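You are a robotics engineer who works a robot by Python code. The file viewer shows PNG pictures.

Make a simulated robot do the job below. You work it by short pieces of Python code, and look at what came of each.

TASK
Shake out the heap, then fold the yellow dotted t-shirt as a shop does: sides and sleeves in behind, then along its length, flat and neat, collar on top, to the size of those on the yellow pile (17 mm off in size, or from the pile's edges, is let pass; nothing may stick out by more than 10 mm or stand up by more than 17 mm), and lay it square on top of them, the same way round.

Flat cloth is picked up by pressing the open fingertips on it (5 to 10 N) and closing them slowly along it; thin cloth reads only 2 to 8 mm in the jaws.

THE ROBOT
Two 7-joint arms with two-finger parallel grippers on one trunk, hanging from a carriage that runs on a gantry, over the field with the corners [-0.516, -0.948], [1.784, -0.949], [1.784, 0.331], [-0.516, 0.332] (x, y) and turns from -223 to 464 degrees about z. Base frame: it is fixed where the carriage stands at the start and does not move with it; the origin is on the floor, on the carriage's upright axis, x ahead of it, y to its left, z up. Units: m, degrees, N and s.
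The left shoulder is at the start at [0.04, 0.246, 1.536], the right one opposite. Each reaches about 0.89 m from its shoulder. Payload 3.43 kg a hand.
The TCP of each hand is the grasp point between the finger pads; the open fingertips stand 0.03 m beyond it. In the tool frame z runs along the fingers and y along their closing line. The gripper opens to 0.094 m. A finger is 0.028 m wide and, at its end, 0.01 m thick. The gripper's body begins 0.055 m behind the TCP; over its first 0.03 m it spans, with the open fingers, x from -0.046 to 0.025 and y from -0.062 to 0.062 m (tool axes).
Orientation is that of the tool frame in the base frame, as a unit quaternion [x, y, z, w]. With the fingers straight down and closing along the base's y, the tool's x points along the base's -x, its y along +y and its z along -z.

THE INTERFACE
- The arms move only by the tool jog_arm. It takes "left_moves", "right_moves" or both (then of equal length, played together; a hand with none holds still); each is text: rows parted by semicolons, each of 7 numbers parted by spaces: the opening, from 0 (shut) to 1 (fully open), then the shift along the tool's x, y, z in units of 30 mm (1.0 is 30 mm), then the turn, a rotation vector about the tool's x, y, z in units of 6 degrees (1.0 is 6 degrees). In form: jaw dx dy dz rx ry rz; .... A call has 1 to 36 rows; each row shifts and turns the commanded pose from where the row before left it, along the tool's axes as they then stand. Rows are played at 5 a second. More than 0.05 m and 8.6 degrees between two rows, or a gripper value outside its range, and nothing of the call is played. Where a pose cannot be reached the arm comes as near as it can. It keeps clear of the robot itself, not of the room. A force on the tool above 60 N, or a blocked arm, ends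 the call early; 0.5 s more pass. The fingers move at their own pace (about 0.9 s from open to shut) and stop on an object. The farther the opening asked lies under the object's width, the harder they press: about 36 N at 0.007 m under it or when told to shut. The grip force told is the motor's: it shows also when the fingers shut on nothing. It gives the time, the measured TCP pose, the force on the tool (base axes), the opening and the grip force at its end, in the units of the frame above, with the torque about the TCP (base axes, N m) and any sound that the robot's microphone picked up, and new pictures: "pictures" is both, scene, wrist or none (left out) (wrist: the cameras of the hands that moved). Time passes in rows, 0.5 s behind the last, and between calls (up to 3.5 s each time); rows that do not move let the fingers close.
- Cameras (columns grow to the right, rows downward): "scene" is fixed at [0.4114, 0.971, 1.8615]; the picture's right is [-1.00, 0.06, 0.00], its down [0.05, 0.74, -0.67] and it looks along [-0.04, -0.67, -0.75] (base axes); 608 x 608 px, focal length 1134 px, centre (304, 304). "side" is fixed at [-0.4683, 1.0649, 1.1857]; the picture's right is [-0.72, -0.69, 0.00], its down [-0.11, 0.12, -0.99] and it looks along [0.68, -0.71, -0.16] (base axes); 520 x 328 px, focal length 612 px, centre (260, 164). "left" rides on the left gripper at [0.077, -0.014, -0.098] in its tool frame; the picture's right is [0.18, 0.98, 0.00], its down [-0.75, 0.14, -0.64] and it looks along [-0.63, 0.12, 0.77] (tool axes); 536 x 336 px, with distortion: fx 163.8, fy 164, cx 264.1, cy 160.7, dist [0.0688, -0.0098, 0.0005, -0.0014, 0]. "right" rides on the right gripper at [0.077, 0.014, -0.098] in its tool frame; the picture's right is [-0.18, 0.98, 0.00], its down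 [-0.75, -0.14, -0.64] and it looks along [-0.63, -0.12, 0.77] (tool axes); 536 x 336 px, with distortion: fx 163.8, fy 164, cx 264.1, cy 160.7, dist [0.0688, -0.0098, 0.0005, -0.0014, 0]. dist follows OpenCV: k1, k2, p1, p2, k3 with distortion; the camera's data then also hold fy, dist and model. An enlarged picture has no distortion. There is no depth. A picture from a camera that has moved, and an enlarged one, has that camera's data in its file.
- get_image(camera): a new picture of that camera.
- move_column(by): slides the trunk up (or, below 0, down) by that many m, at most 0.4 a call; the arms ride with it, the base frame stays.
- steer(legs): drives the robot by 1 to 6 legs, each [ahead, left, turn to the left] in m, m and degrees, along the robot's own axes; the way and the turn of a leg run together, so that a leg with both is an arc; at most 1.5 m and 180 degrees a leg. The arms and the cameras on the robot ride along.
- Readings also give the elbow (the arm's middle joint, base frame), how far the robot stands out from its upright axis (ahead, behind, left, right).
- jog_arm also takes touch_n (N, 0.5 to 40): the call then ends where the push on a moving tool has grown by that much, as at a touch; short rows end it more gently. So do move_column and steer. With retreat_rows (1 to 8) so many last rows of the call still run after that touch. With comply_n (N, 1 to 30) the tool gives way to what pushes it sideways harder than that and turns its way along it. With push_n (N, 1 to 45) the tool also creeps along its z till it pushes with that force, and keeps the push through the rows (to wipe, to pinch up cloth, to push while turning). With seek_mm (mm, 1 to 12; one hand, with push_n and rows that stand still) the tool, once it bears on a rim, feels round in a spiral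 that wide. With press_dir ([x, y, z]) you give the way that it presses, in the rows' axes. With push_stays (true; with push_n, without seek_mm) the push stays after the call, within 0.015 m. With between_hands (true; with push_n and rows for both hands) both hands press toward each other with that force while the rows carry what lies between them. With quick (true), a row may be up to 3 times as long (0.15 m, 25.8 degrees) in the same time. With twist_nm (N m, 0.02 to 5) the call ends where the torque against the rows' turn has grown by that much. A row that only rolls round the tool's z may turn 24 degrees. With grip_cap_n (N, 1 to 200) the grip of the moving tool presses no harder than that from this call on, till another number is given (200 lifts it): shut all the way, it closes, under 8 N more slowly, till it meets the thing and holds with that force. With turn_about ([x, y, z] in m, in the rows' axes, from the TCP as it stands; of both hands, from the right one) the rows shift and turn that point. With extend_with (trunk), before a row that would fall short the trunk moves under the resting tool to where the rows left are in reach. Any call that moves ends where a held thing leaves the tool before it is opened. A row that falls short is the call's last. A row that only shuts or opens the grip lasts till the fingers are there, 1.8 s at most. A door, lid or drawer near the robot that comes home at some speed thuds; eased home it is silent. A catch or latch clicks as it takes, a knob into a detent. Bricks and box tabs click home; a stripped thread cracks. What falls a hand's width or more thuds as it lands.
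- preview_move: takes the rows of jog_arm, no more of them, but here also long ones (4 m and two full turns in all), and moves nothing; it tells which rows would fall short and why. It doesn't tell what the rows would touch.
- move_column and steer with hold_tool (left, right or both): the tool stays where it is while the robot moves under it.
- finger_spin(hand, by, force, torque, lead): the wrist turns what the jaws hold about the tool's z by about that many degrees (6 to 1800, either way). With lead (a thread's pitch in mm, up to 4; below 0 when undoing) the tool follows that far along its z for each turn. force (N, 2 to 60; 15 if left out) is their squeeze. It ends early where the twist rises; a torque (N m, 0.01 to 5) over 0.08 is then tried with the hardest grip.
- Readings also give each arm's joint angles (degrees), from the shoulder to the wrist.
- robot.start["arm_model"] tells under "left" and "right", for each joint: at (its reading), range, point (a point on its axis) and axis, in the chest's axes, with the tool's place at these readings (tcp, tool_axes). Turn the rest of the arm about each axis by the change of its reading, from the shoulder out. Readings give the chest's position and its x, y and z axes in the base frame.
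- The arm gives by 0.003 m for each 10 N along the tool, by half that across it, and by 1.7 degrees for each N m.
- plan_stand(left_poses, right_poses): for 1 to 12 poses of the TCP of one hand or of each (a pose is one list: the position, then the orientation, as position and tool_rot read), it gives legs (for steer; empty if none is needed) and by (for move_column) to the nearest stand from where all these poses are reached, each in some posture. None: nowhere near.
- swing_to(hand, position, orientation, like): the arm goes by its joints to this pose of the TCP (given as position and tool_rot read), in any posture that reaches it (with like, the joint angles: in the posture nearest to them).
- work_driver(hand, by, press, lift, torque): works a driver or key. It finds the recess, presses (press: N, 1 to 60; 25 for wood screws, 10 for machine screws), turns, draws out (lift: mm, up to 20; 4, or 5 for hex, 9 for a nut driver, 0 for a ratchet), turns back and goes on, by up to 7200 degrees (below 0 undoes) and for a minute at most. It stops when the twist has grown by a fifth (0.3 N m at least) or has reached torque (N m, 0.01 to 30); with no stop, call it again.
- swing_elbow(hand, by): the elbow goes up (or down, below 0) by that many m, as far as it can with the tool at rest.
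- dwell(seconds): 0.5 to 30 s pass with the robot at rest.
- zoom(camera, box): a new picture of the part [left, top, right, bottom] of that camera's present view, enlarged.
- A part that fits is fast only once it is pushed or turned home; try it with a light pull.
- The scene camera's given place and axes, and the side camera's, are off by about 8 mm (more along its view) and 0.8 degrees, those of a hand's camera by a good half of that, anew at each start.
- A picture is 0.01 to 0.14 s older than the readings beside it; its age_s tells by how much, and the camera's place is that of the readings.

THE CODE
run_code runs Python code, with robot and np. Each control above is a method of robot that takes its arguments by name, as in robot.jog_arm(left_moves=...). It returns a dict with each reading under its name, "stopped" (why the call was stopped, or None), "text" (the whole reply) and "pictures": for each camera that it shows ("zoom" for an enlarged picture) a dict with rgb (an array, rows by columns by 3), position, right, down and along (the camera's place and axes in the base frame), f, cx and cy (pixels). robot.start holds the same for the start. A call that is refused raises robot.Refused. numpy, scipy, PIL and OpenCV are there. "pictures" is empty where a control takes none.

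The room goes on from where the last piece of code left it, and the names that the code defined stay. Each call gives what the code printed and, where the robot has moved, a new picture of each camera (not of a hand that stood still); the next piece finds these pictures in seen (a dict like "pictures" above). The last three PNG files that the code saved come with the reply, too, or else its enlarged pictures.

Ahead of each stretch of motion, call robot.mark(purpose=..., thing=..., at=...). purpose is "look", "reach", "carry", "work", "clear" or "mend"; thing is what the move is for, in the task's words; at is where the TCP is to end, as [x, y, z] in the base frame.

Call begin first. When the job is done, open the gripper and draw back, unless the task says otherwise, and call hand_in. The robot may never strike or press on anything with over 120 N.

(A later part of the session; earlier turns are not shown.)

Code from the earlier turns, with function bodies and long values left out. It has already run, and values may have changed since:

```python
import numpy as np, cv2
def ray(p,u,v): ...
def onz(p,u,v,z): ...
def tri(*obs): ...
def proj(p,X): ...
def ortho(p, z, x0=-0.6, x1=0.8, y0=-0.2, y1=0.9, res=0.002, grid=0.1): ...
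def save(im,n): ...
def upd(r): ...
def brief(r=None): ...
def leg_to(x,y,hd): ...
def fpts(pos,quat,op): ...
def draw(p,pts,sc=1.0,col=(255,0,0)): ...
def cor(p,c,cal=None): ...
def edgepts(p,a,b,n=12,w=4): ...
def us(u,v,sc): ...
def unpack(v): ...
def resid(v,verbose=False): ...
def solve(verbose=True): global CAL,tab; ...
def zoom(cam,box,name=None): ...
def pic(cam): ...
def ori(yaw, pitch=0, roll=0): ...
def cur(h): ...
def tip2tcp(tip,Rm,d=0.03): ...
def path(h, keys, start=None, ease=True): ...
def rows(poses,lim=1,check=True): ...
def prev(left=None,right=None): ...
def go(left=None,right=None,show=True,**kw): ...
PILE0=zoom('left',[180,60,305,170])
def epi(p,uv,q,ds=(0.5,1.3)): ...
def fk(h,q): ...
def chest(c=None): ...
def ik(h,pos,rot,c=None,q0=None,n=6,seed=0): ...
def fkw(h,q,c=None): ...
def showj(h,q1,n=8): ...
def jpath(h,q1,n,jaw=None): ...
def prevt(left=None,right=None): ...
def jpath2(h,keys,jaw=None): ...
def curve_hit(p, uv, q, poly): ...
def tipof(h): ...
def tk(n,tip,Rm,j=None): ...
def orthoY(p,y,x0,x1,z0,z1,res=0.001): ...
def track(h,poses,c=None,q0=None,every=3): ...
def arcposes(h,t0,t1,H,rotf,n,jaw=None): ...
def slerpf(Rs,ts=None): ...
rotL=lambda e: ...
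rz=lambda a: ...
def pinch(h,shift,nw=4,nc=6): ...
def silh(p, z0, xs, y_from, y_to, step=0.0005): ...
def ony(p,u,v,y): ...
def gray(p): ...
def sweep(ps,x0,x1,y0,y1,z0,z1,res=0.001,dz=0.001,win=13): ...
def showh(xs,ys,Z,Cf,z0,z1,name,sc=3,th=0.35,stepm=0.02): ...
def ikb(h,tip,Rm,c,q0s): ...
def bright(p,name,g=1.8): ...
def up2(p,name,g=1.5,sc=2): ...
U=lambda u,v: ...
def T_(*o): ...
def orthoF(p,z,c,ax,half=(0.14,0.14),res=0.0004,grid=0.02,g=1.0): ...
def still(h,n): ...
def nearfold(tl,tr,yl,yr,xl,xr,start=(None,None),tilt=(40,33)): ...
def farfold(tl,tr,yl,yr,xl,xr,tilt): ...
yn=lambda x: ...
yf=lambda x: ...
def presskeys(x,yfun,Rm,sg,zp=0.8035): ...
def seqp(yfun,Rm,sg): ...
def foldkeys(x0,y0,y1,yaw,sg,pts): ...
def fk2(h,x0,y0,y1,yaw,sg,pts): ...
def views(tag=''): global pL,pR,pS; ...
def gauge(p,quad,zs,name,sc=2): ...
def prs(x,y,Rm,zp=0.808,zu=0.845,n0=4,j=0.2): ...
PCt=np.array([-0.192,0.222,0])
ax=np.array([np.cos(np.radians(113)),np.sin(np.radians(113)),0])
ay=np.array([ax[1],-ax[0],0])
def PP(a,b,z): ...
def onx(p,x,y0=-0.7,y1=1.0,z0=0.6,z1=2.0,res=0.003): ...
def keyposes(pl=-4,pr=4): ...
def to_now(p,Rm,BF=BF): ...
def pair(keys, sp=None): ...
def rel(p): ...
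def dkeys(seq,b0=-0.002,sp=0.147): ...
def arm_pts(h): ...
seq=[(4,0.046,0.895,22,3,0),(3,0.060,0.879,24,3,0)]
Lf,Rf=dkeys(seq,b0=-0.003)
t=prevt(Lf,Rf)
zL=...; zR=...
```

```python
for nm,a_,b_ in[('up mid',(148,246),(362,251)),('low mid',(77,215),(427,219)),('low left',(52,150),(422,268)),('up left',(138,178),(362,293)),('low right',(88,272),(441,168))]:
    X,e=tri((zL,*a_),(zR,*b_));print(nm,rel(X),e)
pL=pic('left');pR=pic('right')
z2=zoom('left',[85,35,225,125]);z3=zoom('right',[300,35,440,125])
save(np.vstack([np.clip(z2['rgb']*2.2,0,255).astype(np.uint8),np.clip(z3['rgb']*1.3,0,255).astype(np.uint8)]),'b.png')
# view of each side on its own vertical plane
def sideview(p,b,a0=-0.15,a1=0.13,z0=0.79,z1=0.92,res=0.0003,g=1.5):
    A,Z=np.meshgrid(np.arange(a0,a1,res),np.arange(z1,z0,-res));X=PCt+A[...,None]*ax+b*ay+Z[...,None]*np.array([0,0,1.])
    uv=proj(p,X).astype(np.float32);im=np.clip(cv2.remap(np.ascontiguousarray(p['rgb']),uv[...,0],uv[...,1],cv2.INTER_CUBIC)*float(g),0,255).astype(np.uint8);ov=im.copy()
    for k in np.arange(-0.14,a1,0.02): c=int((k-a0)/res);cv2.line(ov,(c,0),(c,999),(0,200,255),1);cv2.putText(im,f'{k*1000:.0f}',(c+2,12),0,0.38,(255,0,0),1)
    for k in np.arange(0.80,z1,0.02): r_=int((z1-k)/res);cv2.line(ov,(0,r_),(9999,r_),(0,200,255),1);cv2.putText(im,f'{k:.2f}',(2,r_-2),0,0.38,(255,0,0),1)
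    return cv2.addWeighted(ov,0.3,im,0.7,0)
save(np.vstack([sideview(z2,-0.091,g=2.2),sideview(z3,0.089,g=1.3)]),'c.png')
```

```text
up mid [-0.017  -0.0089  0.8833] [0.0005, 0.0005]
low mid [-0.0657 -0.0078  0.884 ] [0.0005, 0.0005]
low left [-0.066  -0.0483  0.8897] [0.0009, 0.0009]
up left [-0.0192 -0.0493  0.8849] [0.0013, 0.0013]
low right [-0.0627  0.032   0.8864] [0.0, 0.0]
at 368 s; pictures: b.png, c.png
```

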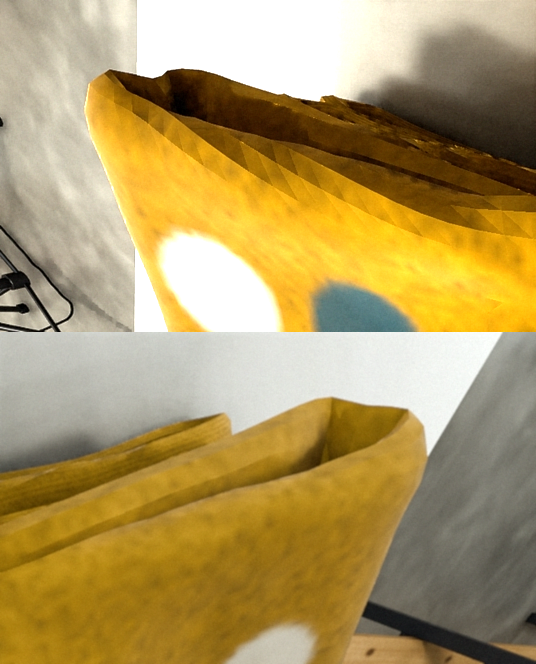

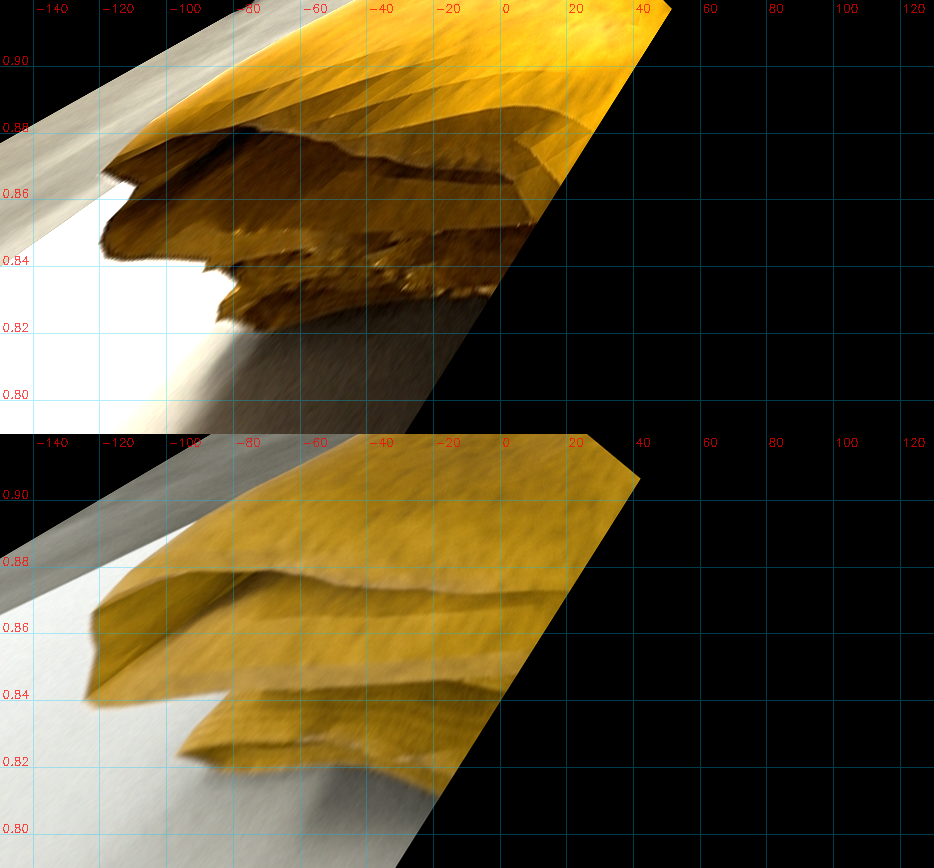

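```python
seq=[(2,0.064,0.877,24,3,0),(2,0.065,0.877,24,3,0.22),(1,0.067,0.877,24,3,0.22),(6,0.122,0.873,20,5,0.22),(3,0.125,0.905,14,6,0.25),(6,0.06,0.965,4,4,0.4)]
Lf,Rf=dkeys(seq,b0=-0.0025);t=prevt(Lf,Rf);print(t[:400])
for i in(11,14,17,20):
    o=ik('left',Lf[i][0],Lf[i][1],n=1);_,_,pts=fkw('left',o['q']);print(i,o['q'],o['margin'],o['elbow'],pts[4].round(3),pts[5].round(3))
if t.startswith('every'):
    robot.mark(purpose='clear',thing='folded t-shirt on the yellow pile',at=[-0.28,0.25,0.995])
    r=go(Lf,Rf)
    print(rel(tipof('left')),rel(tipof('right')));print(arm_pts('left'))
    zL=zoom('left',[130,40,370,190]);zR=zoom('right',[160,50,400,200])
    save(np.vstack([np.clip(zL['rgb']*1.6,0,255).astype(np.uint8),np.clip(zR['rgb']*1.2,0,255).astype(np.uint8)]),'b.png')
    zSd=zoom('side',[440,240,520,328],'a.png')
    a=np.hstack([orthoF(zL,0.875,PCt,ax,half=(0.12,0.15),res=0.0005,g=1.6),orthoF(zR,0.875,PCt,ax,half=(0.12,0.15),res=0.0005,g=1.2)])
    save(a,'c.png')
```

```text
every row is in reach
11 [ 25.  -3. -31.  35. -37. -76. -47.] 19.9 [-0.26  0.11  1.29] [-0.347  0.317  1.117] [-0.321  0.378  1.076]
14 [ 18.   1. -30.  54. -47. -82. -38.] 24.5 [-0.26  0.06  1.27] [-0.342  0.303  1.143] [-0.304  0.365  1.115]
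17 [  3.   4. -23.  79. -38. -89. -50.] 26.4 [-0.21 -0.01  1.25] [-0.316  0.242  1.169] [-0.293  0.316  1.155]
20 [ -8.   8. -27.  96.  -6. -89. -78.] 25.6 [-0.18 -0.08  1.25] [-0.262  0.194  1.192] [-0.275  0.271  1.185]
stopped None t 377.3
left [-0.285, 0.2512, 0.9942] [-0.197, 0.979, -0.044, -0.027] F [0.0, 0.9, -0.5] open 0.0385 0.1 q [-7.8, 8.1, -27.8, 95.5, -1.8, -89.7, -81.0]
right [-0.149, 0.3082, 0.9946] [0.979, 0.2, -0.028, 0.041] F [1.1, 1.7, -0.5] open 0.0381 0.0 q [-9.7, 3.2, -32.8, 94.6, -26.1, -83.0, -10.1]
base [0.0352, 0.1053, 133.6] chest [0.0339, 0.1043, 1.5846]
["left joints allow a turn about the tool's z of: [160.0, -160.0]", "right joints allow a turn about the tool's z of: [170.0, -290.0]", 'stops so far: 1']
[ 0.061  -0.0763  0.9644] [0.0605 0.0711 0.9647]
[[-0.183, -0.073, 1.246], [-0.259, 0.196, 1.19], [-0.277, 0.272, 1.183]]
at 377 s; pictures: scene, right, left, side, b.png, a.png, c.png
```

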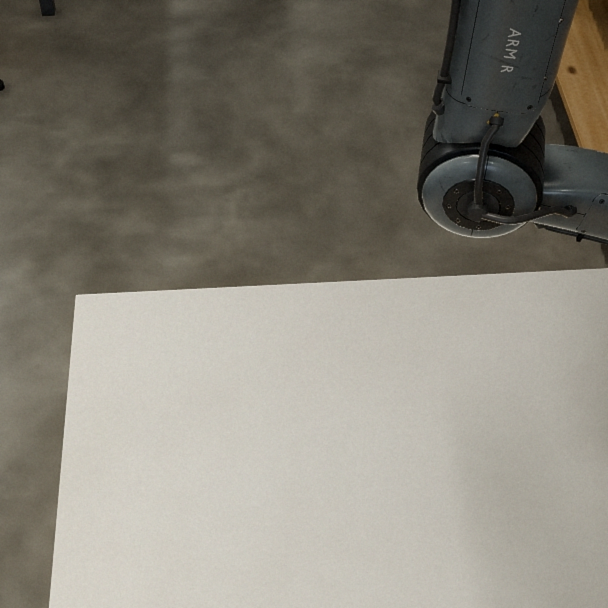

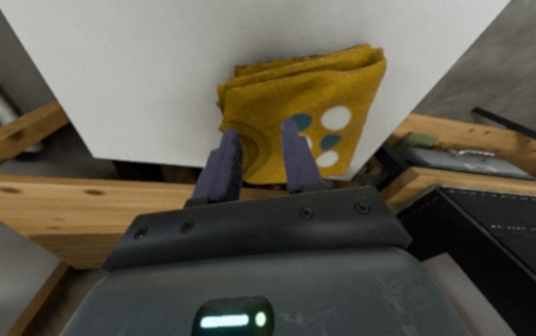

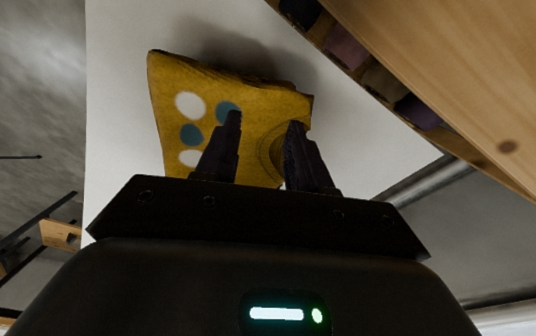

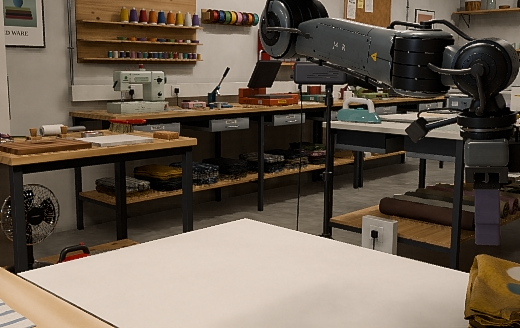

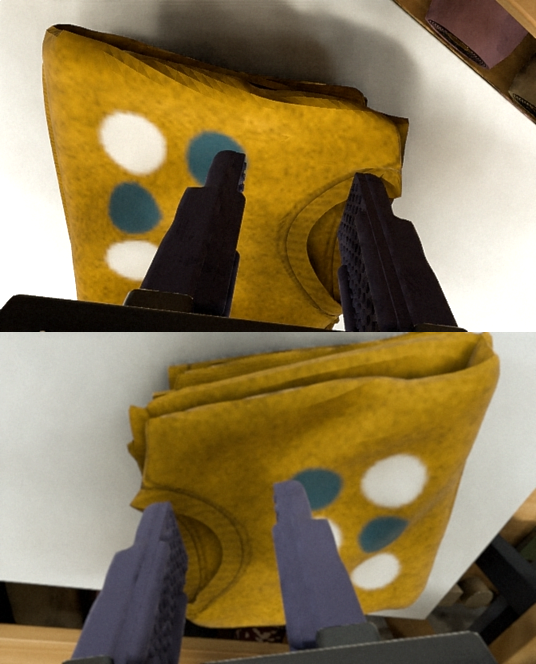

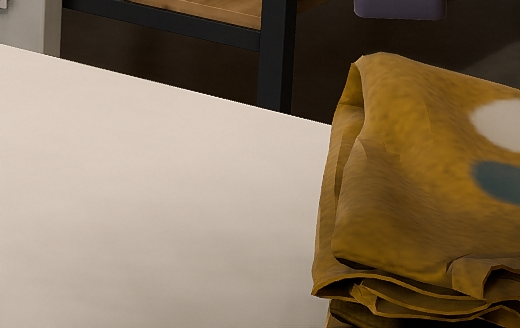

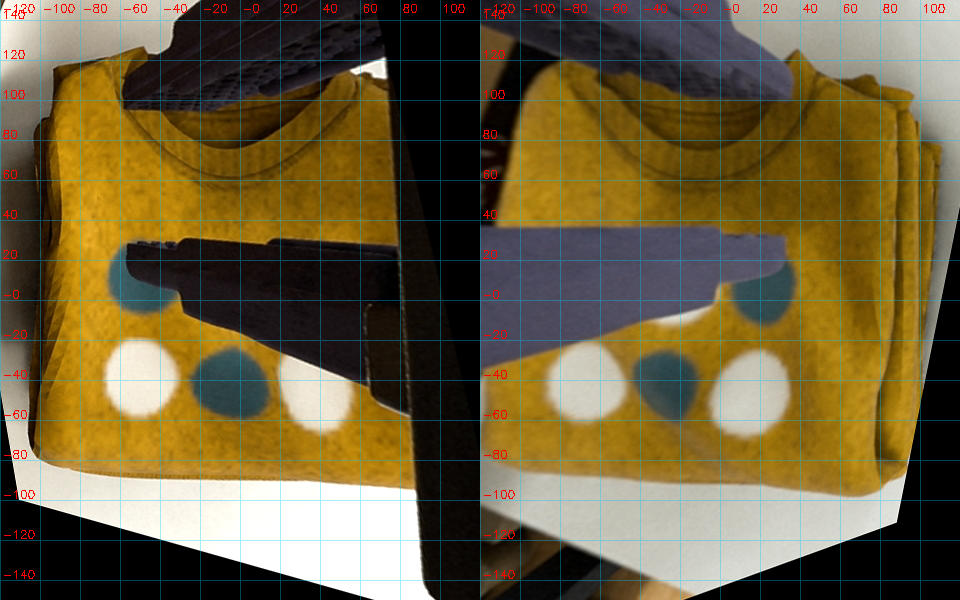

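```python
zL=zoom('left',[130,35,330,200]);zR=zoom('right',[205,35,405,195])
save(np.clip(cv2.resize(zL['rgb'],None,fx=2,fy=2,interpolation=cv2.INTER_CUBIC)*1.7,0,255).astype(np.uint8),'a.png')
save(np.clip(cv2.resize(zR['rgb'],None,fx=2,fy=2,interpolation=cv2.INTER_CUBIC)*1.3,0,255).astype(np.uint8),'b.png')
save(np.clip(cv2.resize(zSd['rgb'],None,fx=2,fy=2,interpolation=cv2.INTER_CUBIC)*1.5,0,255).astype(np.uint8),'c.png')
print(rel(zL['position']),rel(zR['position']))
```

```text
[ 0.0594 -0.1359  1.0932] [0.0525 0.1577 1.0861]
at 377 s; pictures: a.png, b.png, c.png
```

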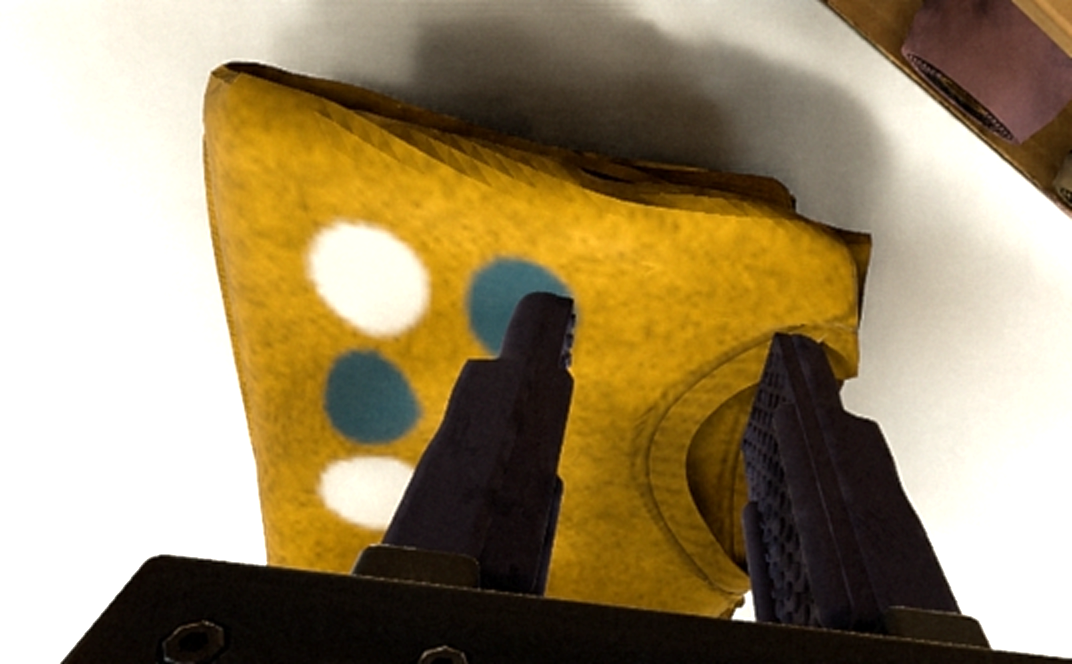

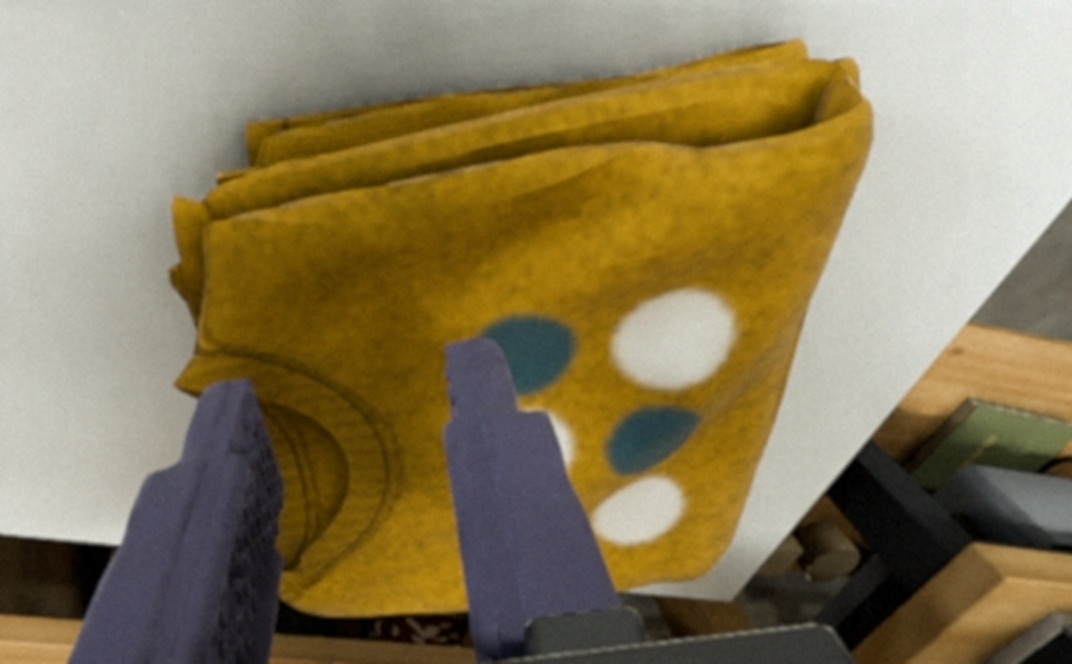

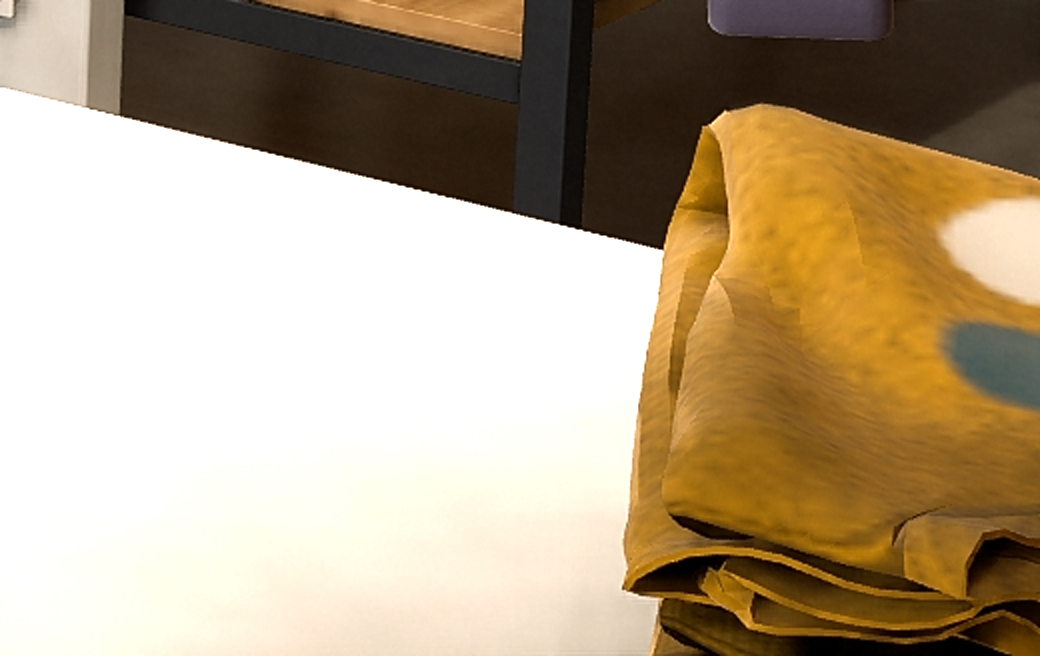

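```python
def T2(*o):
    X,e=tri(*[(p,*U(u,v)) for p,u,v in o]);return rel(X),e
print('low mid',T2((zL,372,396),(zR,652,440)))
print('low left',T2((zL,368,279),(zR,640,511)))
print('low right',T2((zL,375,492),(zR,673,339)))
print('neck',T2((zL,686,465),(zR,348,472)))
print('R shoulder',T2((zR,208,225),(zSd,665,505)))
print('R hem',T2((zR,175,199),(zSd,625,588)))
print('R collar tip',T2((zR,176,386),(zSd,965,598)))
print('R fold top',T2((zR,868,105),(zSd,708,126)))
print('R fold bottom',T2((zR,845,60),(zSd,678,208)))
for z in(0.803,0.81):print('pile bottom R',z,rel(onz(zR,*U(802,40),z)),rel(onz(zR,*U(247,124),z)))
for z in(0.86,0.875,0.89):print(z,'L fold',rel(onz(zL,*U(215,68),z)),'L hem',rel(onz(zL,*U(871,234),z)),'L sh',rel(onz(zL,*U(835,240),z)),'L tip',rel(onz(zL,*U(858,376),z)))
print(type(PILE0), PILE0.keys() if hasattr(PILE0,'keys') else '')
```

```text
low mid (array([-0.0358, -0.015 ,  0.8892]), [0.001, 0.001])
low left (array([-0.0356, -0.0543,  0.8857]), [0.0013, 0.0013])
low right (array([-0.0384,  0.0261,  0.8891]), [0.0014, 0.0014])
neck (array([ 0.0751, -0.0068,  0.8837]), [0.0006, 0.0006])
R shoulder (array([0.095 , 0.0884, 0.8801]), [0.0005, 0.0005])
R hem (array([0.1043, 0.0937, 0.868 ]), [0.0004, 0.0004])
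R collar tip (array([0.1225, 0.0412, 0.8818]), [0.0006, 0.0006])
R fold top (array([-0.0797,  0.0872,  0.8958]), [0.0003, 0.0003])
R fold bottom (array([-0.0836,  0.0925,  0.8762]), [0.0007, 0.0007])
pile bottom R 0.803 [-0.1132  0.0804  0.803 ] [0.0855 0.0942 0.803 ]
pile bottom R 0.81 [-0.1091  0.0823  0.81  ] [0.0847 0.0957 0.81  ]
0.86 L fold [-0.0867 -0.1006  0.86  ] L hem [ 0.1199 -0.0907  0.86  ] L sh [ 0.1092 -0.0868  0.86  ] L tip [ 0.132  -0.0425  0.86  ]
0.875 L fold [-0.0774 -0.1029  0.875 ] L hem [ 0.116  -0.0936  0.875 ] L sh [ 0.106 -0.09   0.875] L tip [ 0.1273 -0.0485  0.875 ]
0.89 L fold [-0.068  -0.1051  0.89  ] L hem [ 0.1121 -0.0965  0.89  ] L sh [ 0.1028 -0.0931  0.89  ] L tip [ 0.1226 -0.0546  0.89  ]
<class 'dict'> dict_keys(['position', 'right', 'down', 'along', 'f', 'cx', 'cy', 'age_s', 'rgb', 'raw'])
at 377 s; pictures: none, as the robot has not moved
```

```python
RLq=ori(23,8,0);RRq=ori(203,8,0)
def aL(b): return -0.074-(b+0.084)*0.06   # finger centre along the fold
kL=[tk(7,PP(aL(-0.045),-0.045,0.915),RLq,0.1),tk(4,PP(aL(-0.045),-0.045,0.870),RLq,0.1)]
kR=[tk(7,PP(aL(0.064),0.064,0.915),RRq,0.1),tk(4,PP(aL(0.064),0.064,0.870),RRq,0.1)]
Lf=path('left',kL);Rf=path('right',kR);t=prevt(Lf,Rf);print(t[:400])
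if t.startswith('every'):
    robot.mark(purpose='work',thing='press the fold of the t-shirt flat on the pile',at=tip2tcp(PP(aL(-0.045),-0.045,0.865),RLq).round(3).tolist())
    r=go(Lf,Rf,show=False)
    r=go(still('left',5),still('right',5),push_n=7)
    print(rel(tipof('left')),rel(tipof('right')))
    zL=zoom('left',[200,30,470,200]);zR=zoom('right',[60,45,330,215])
    save(np.vstack([np.clip(zL['rgb']*1.6,0,255).astype(np.uint8),np.clip(zR['rgb']*1.2,0,255).astype(np.uint8)]),'b.png')
    zSd=zoom('side',[440,240,520,328],'a.png')
```

```text
every row is in reach
stopped None t 381.8
left [-0.2076, 0.1331, 0.9022] [-0.201, 0.977, 0.014, 0.069] F [0.6, 0.3, 7.7] open 0.0084 0.1 q [-30.2, 1.3, -8.9, 93.8, -10.9, -65.1, -92.5]
right [-0.0971, 0.1718, 0.9017] [0.978, 0.199, -0.068, 0.014] F [0.0, 0.1, 6.5] open 0.0084 0.0 q [-2.9, 12.3, -72.4, 81.8, -0.8, -61.4, 4.6]
base [0.0352, 0.1053, 133.6] chest [0.0339, 0.1042, 1.5845]
["left joints allow a turn about the tool's z of: [210.0, -40.0]", "right joints allow a turn about the tool's z of: [110.0, -280.0]", 'stops so far: 1']
[-0.0757 -0.0449  0.8725] [-0.0833  0.0636  0.872 ]
at 382 s; pictures: scene, right, left, side, b.png, a.png
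```

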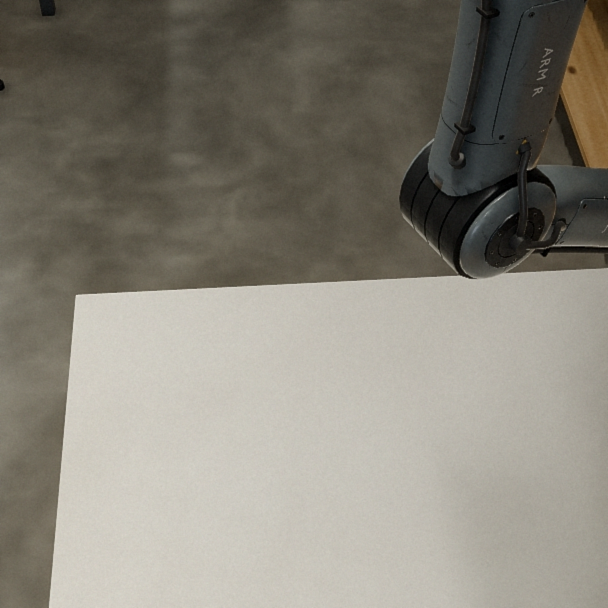

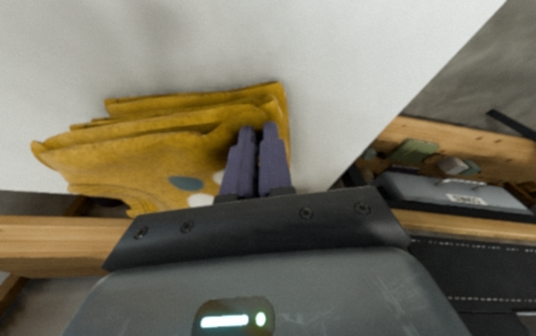

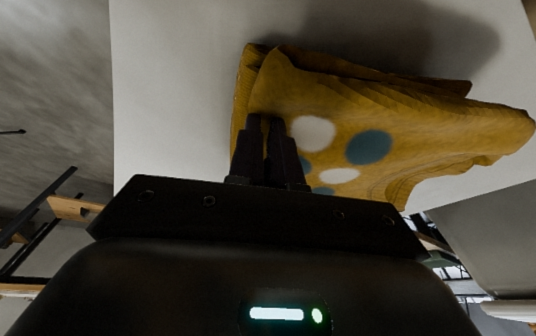

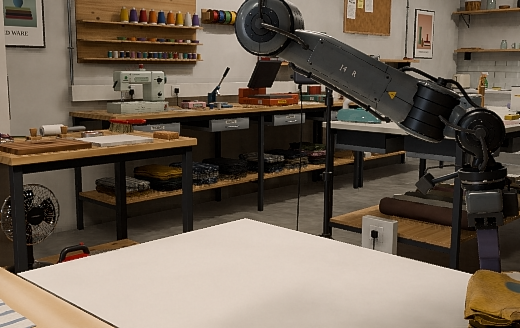

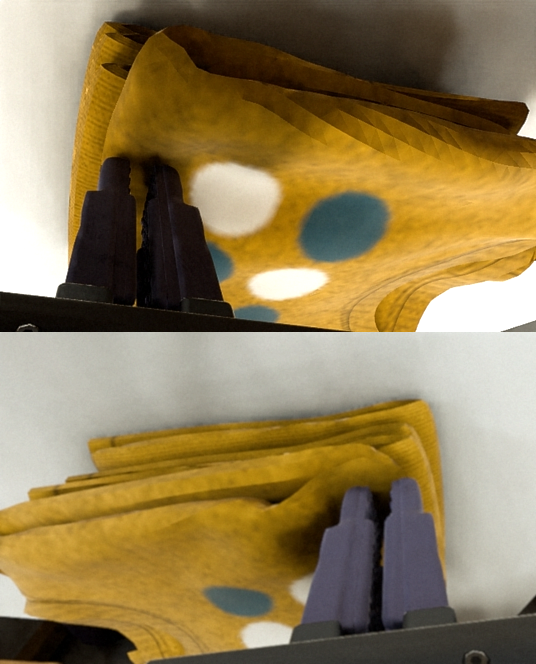

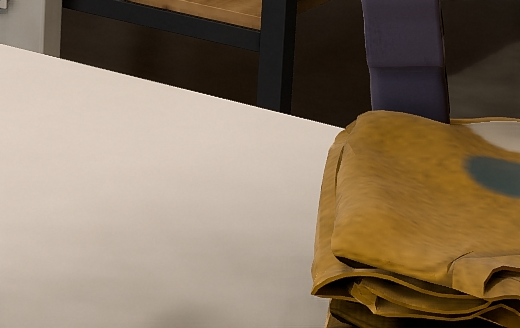

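```python
kL=[tk(3,PP(aL(-0.045),-0.047,0.907),RLq,0.1),tk(3,PP(aL(-0.084),-0.083,0.907),RLq,0.1),tk(3,PP(aL(-0.084),-0.084,0.873),RLq,0.1)]
kR=[tk(3,PP(aL(0.064),0.062,0.907),RRq,0.1),tk(3,PP(aL(0.025),0.026,0.907),RRq,0.1),tk(3,PP(aL(0.025),0.025,0.873),RRq,0.1)]
Lf=path('left',kL);Rf=path('right',kR);t=prevt(Lf,Rf);print(t[:400])
if t.startswith('every'):
    r=go(Lf,Rf,show=False)
    r=go(still('left',5),still('right',5),push_n=7)
    print(rel(tipof('left')),rel(tipof('right')))
    zL=zoom('left',[200,30,470,200]);zR=zoom('right',[60,45,330,215])
    save(np.vstack([np.clip(zL['rgb']*1.6,0,255).astype(np.uint8),np.clip(zR['rgb']*1.2,0,255).astype(np.uint8)]),'b.png')
    zSd=zoom('side',[440,240,520,328],'a.png')
    a=np.hstack([orthoF(pic('left'),0.865,PCt,ax,half=(0.12,0.15),res=0.0005,g=1.6),orthoF(pic('right'),0.865,PCt,ax,half=(0.12,0.15),res=0.0005,g=1.2)])
    save(a,'c.png')
```

```text
every row is in reach
stopped None t 385.6
left [-0.2446, 0.12, 0.9016] [-0.197, 0.978, 0.016, 0.069] F [-0.3, -0.3, 7.2] open 0.0088 0.0 q [-28.6, -0.3, -1.1, 92.9, -17.0, -66.1, -94.9]
right [-0.1337, 0.1593, 0.9025] [0.977, 0.2, -0.067, 0.014] F [0.8, 4.3, 6.9] open 0.0084 0.4 q [-1.0, 6.2, -71.8, 76.0, -1.3, -61.9, 4.1]
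base [0.0352, 0.1053, 133.6] chest [0.0338, 0.1043, 1.5851]
["left joints allow a turn about the tool's z of: [210.0, -40.0]", "right joints allow a turn about the tool's z of: [90.0, -290.0]", 'stops so far: 1']
[-0.0732 -0.084   0.8719] [-0.0805  0.0251  0.8728]
at 386 s; pictures: scene, right, left, side, b.png, a.png, c.png
```

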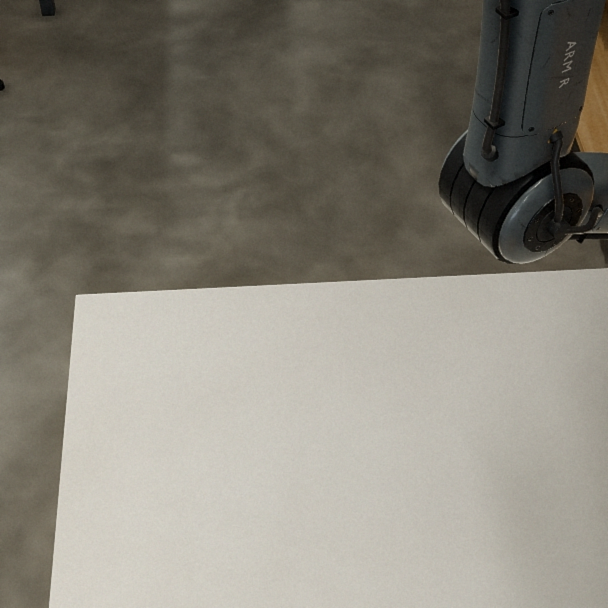

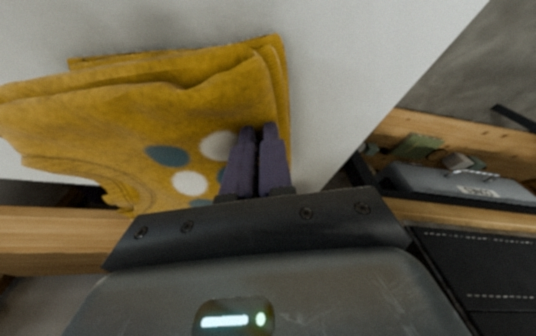

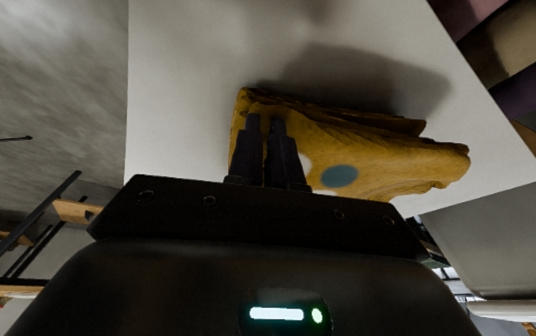

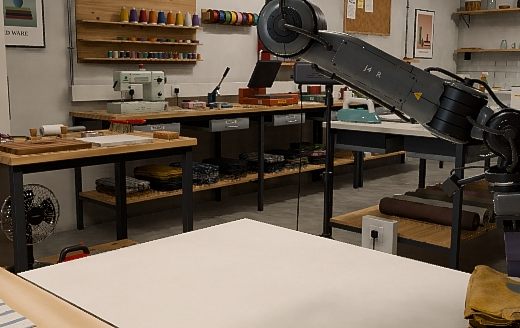

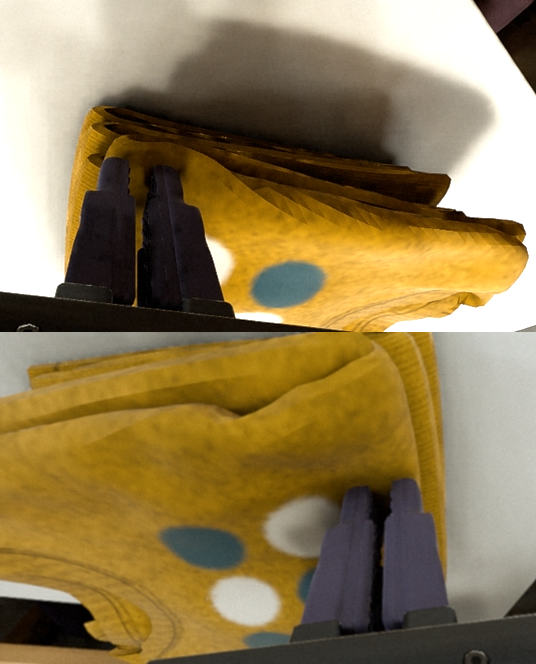

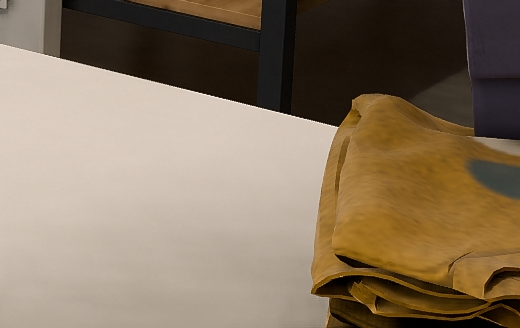

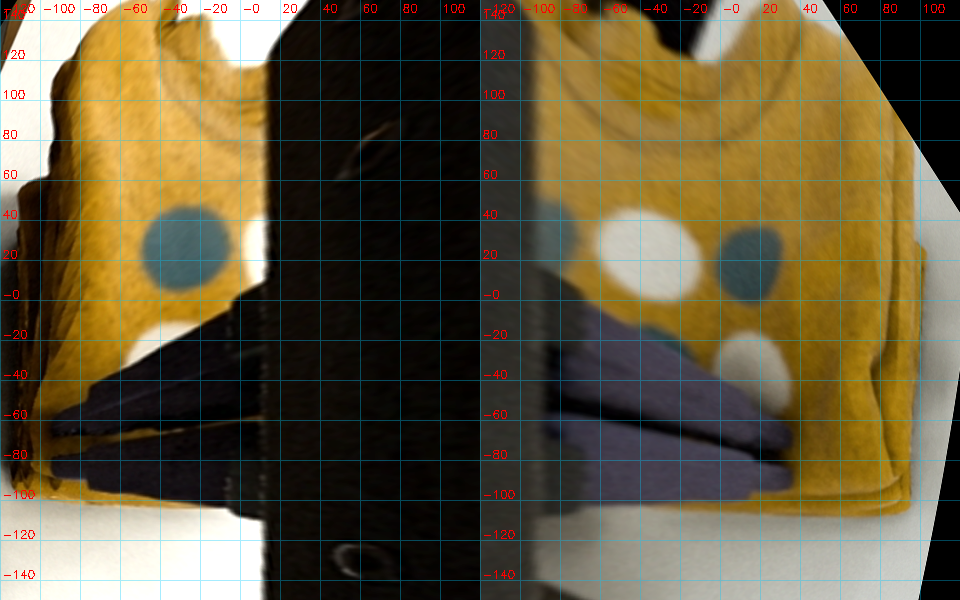

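```python
robot.mark(purpose='mend',thing='slide the t-shirt square onto the yellow pile',at=tip2tcp(PP(-0.091,-0.081,0.873),RLq).round(3).tolist())
tl=tipof('left');tr=tipof('right');RLc=cur('left')[1];RRc=cur('right')[1];up=np.array([0,0,0.0012])
kL=[tk(1,tl+up,RLc),tk(6,tl+up-0.018*ax+0.003*ay,RLc)];kR=[tk(1,tr+up,RRc),tk(6,tr+up-0.015*ax+0.003*ay,RRc)]
r=go(path('left',kL),path('right',kR))
print(rel(tipof('left')),rel(tipof('right')))
zL=zoom('left',[200,30,490,200]);zR=zoom('right',[20,20,330,215])
save(np.vstack([np.clip(zL['rgb']*1.6,0,255).astype(np.uint8),np.clip(zR['rgb']*1.2,0,255).astype(np.uint8)]),'b.png')
zSd=zoom('side',[440,240,520,328],'a.png')
a=np.hstack([orthoF(pic('left'),0.865,PCt,ax,half=(0.12,0.15),res=0.0005,g=1.6),orthoF(pic('right'),0.865,PCt,ax,half=(0.12,0.15),res=0.0005,g=1.2)])
save(a,'c.png')
```

```text
stopped None t 387.4
left [-0.2351, 0.1053, 0.9025] [-0.197, 0.978, 0.016, 0.068] F [-2.1, 3.5, 3.2] open 0.0091 0.8 q [-31.2, 0.2, -1.0, 94.5, -17.4, -64.8, -94.6]
right [-0.1259, 0.1481, 0.9032] [0.977, 0.2, -0.068, 0.013] F [0.2, 4.9, 3.6] open 0.0088 0.3 q [-1.4, 6.6, -74.0, 76.6, 0.7, -62.0, 4.5]
base [0.0352, 0.1053, 133.6] chest [0.0337, 0.1045, 1.5851]
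["left joints allow a turn about the tool's z of: [210.0, -30.0]", "right joints allow a turn about the tool's z of: [100.0, -290.0]", 'stops so far: 1']
[-0.0905 -0.0811  0.8728] [-0.0938  0.0278  0.8735]
at 387 s; pictures: scene, right, left, side, b.png, a.png, c.png
```

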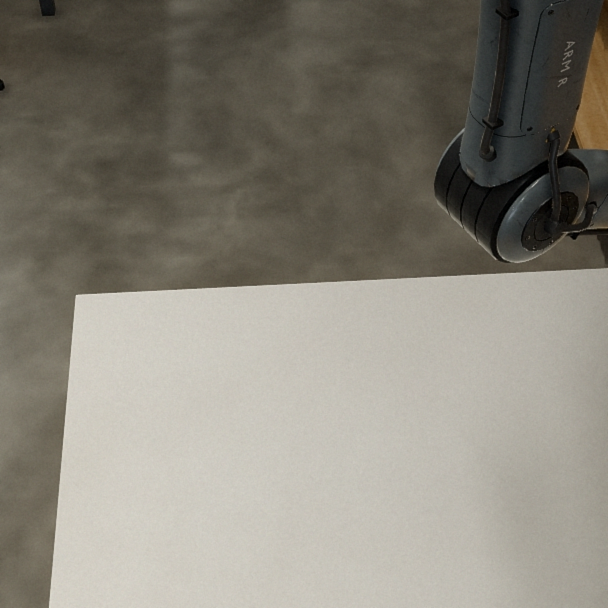

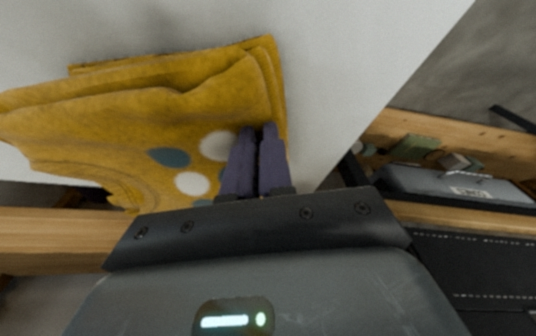

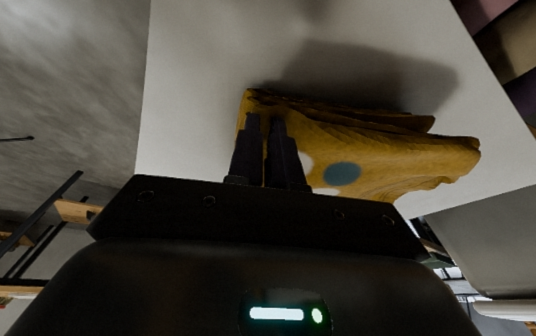

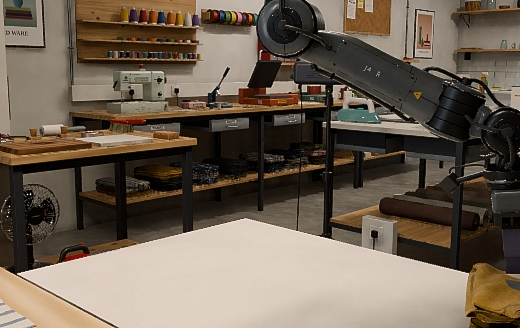

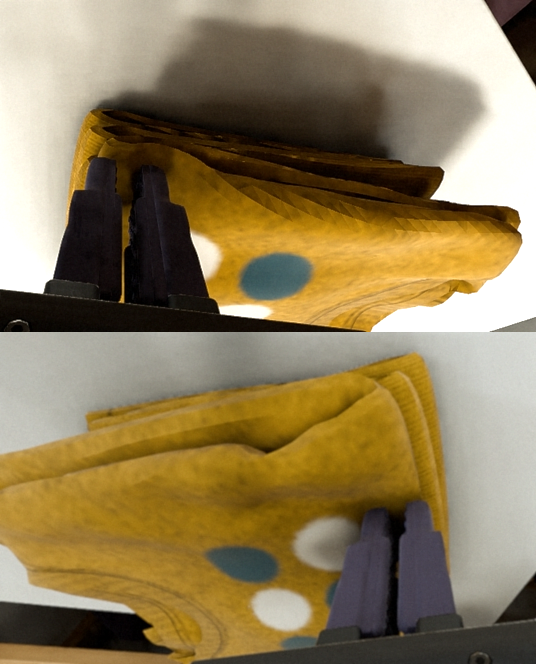

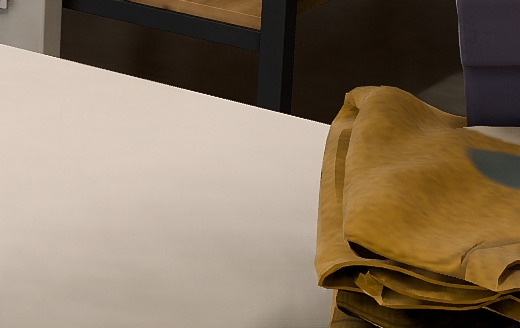

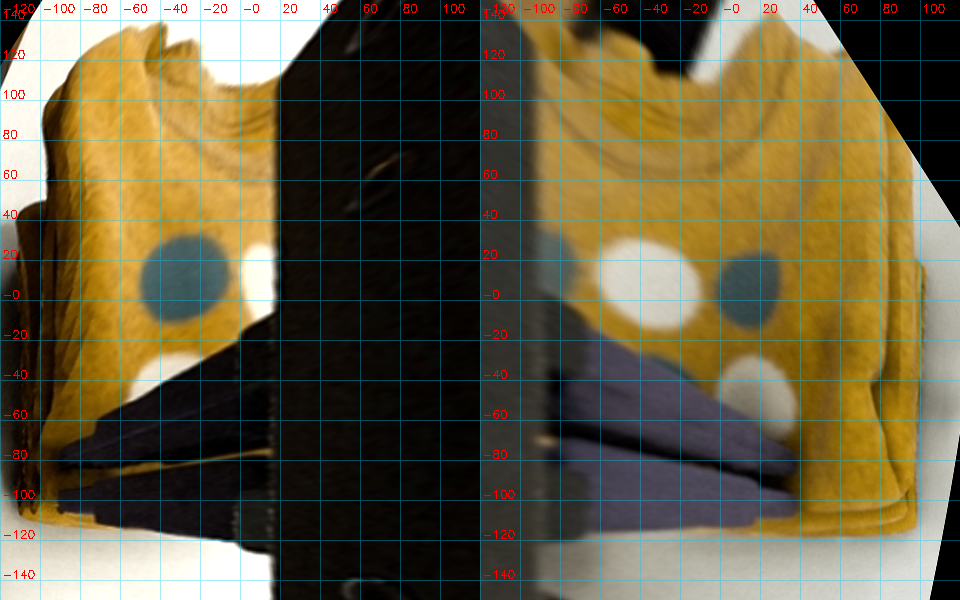

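```python
robot.mark(purpose='clear',thing='folded t-shirt on the yellow pile',at=tip2tcp(PP(-0.02,-0.08,1.0),ori(23,2,0)).round(3).tolist())
tl=tipof('left');tr=tipof('right')
kL=[tk(3,tl+[0,0,0.035],RLc,0.1),tk(6,PP(-0.02,-0.078,0.995),ori(23,0,0),0.1)];kR=[tk(3,tr+[0,0,0.035],RRc,0.1),tk(6,PP(-0.02,0.074,0.995),ori(203,0,0),0.1)]
Lf=path('left',kL);Rf=path('right',kR);t=prevt(Lf,Rf);print(t[:300])
def look2(boxL=[175,30,385,190],boxR=[140,40,350,200],z=0.875):
    global zL,zR,zSd
    zL=zoom('left',boxL);zR=zoom('right',boxR);zSd=zoom('side',[440,240,520,328])
    f=lambda p,g:np.clip(cv2.resize(p['rgb'],None,fx=2,fy=2,interpolation=cv2.INTER_CUBIC)*float(g),0,255).astype(np.uint8)
    save(np.vstack([f(zL,1.7),f(zR,1.3)]),'a.png');save(f(zSd,1.5),'b.png')
    save(np.hstack([orthoF(zL,z,PCt,ax,half=(0.12,0.14),res=0.0004,g=1.6),orthoF(zR,z,PCt,ax,half=(0.12,0.14),res=0.0004,g=1.2)]),'c.png')
    print(rel(zL['position']),rel(zR['position']))
if t.startswith('every'):
    r=go(Lf,Rf);look2()
```

```text
every row is in reach
stopped None t 389.7
left [-0.2551, 0.1717, 1.0231] [-0.199, 0.98, -0.001, 0.0] F [-0.5, 1.1, -1.2] open 0.0088 0.0 q [-26.2, 9.7, -17.4, 113.6, -9.8, -85.9, -81.5]
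right [-0.1141, 0.2317, 1.0241] [0.98, 0.197, -0.002, 0.003] F [2.2, -0.4, -0.3] open 0.0084 0.0 q [-8.2, 12.1, -56.2, 103.9, -8.2, -89.1, -3.4]
base [0.0352, 0.1053, 133.7] chest [0.034, 0.1043, 1.5851]
["left joints allow a turn about the tool's z of: [150.0, -330.0]", "right joints allow a turn about the tool's z of: [250.0, -230.0]", 'stops so far: 1']
[-0.0328 -0.1461  1.117 ] [-0.038   0.1536  1.12  ]
at 390 s; pictures: scene, right, left, side, a.png, b.png, c.png
```

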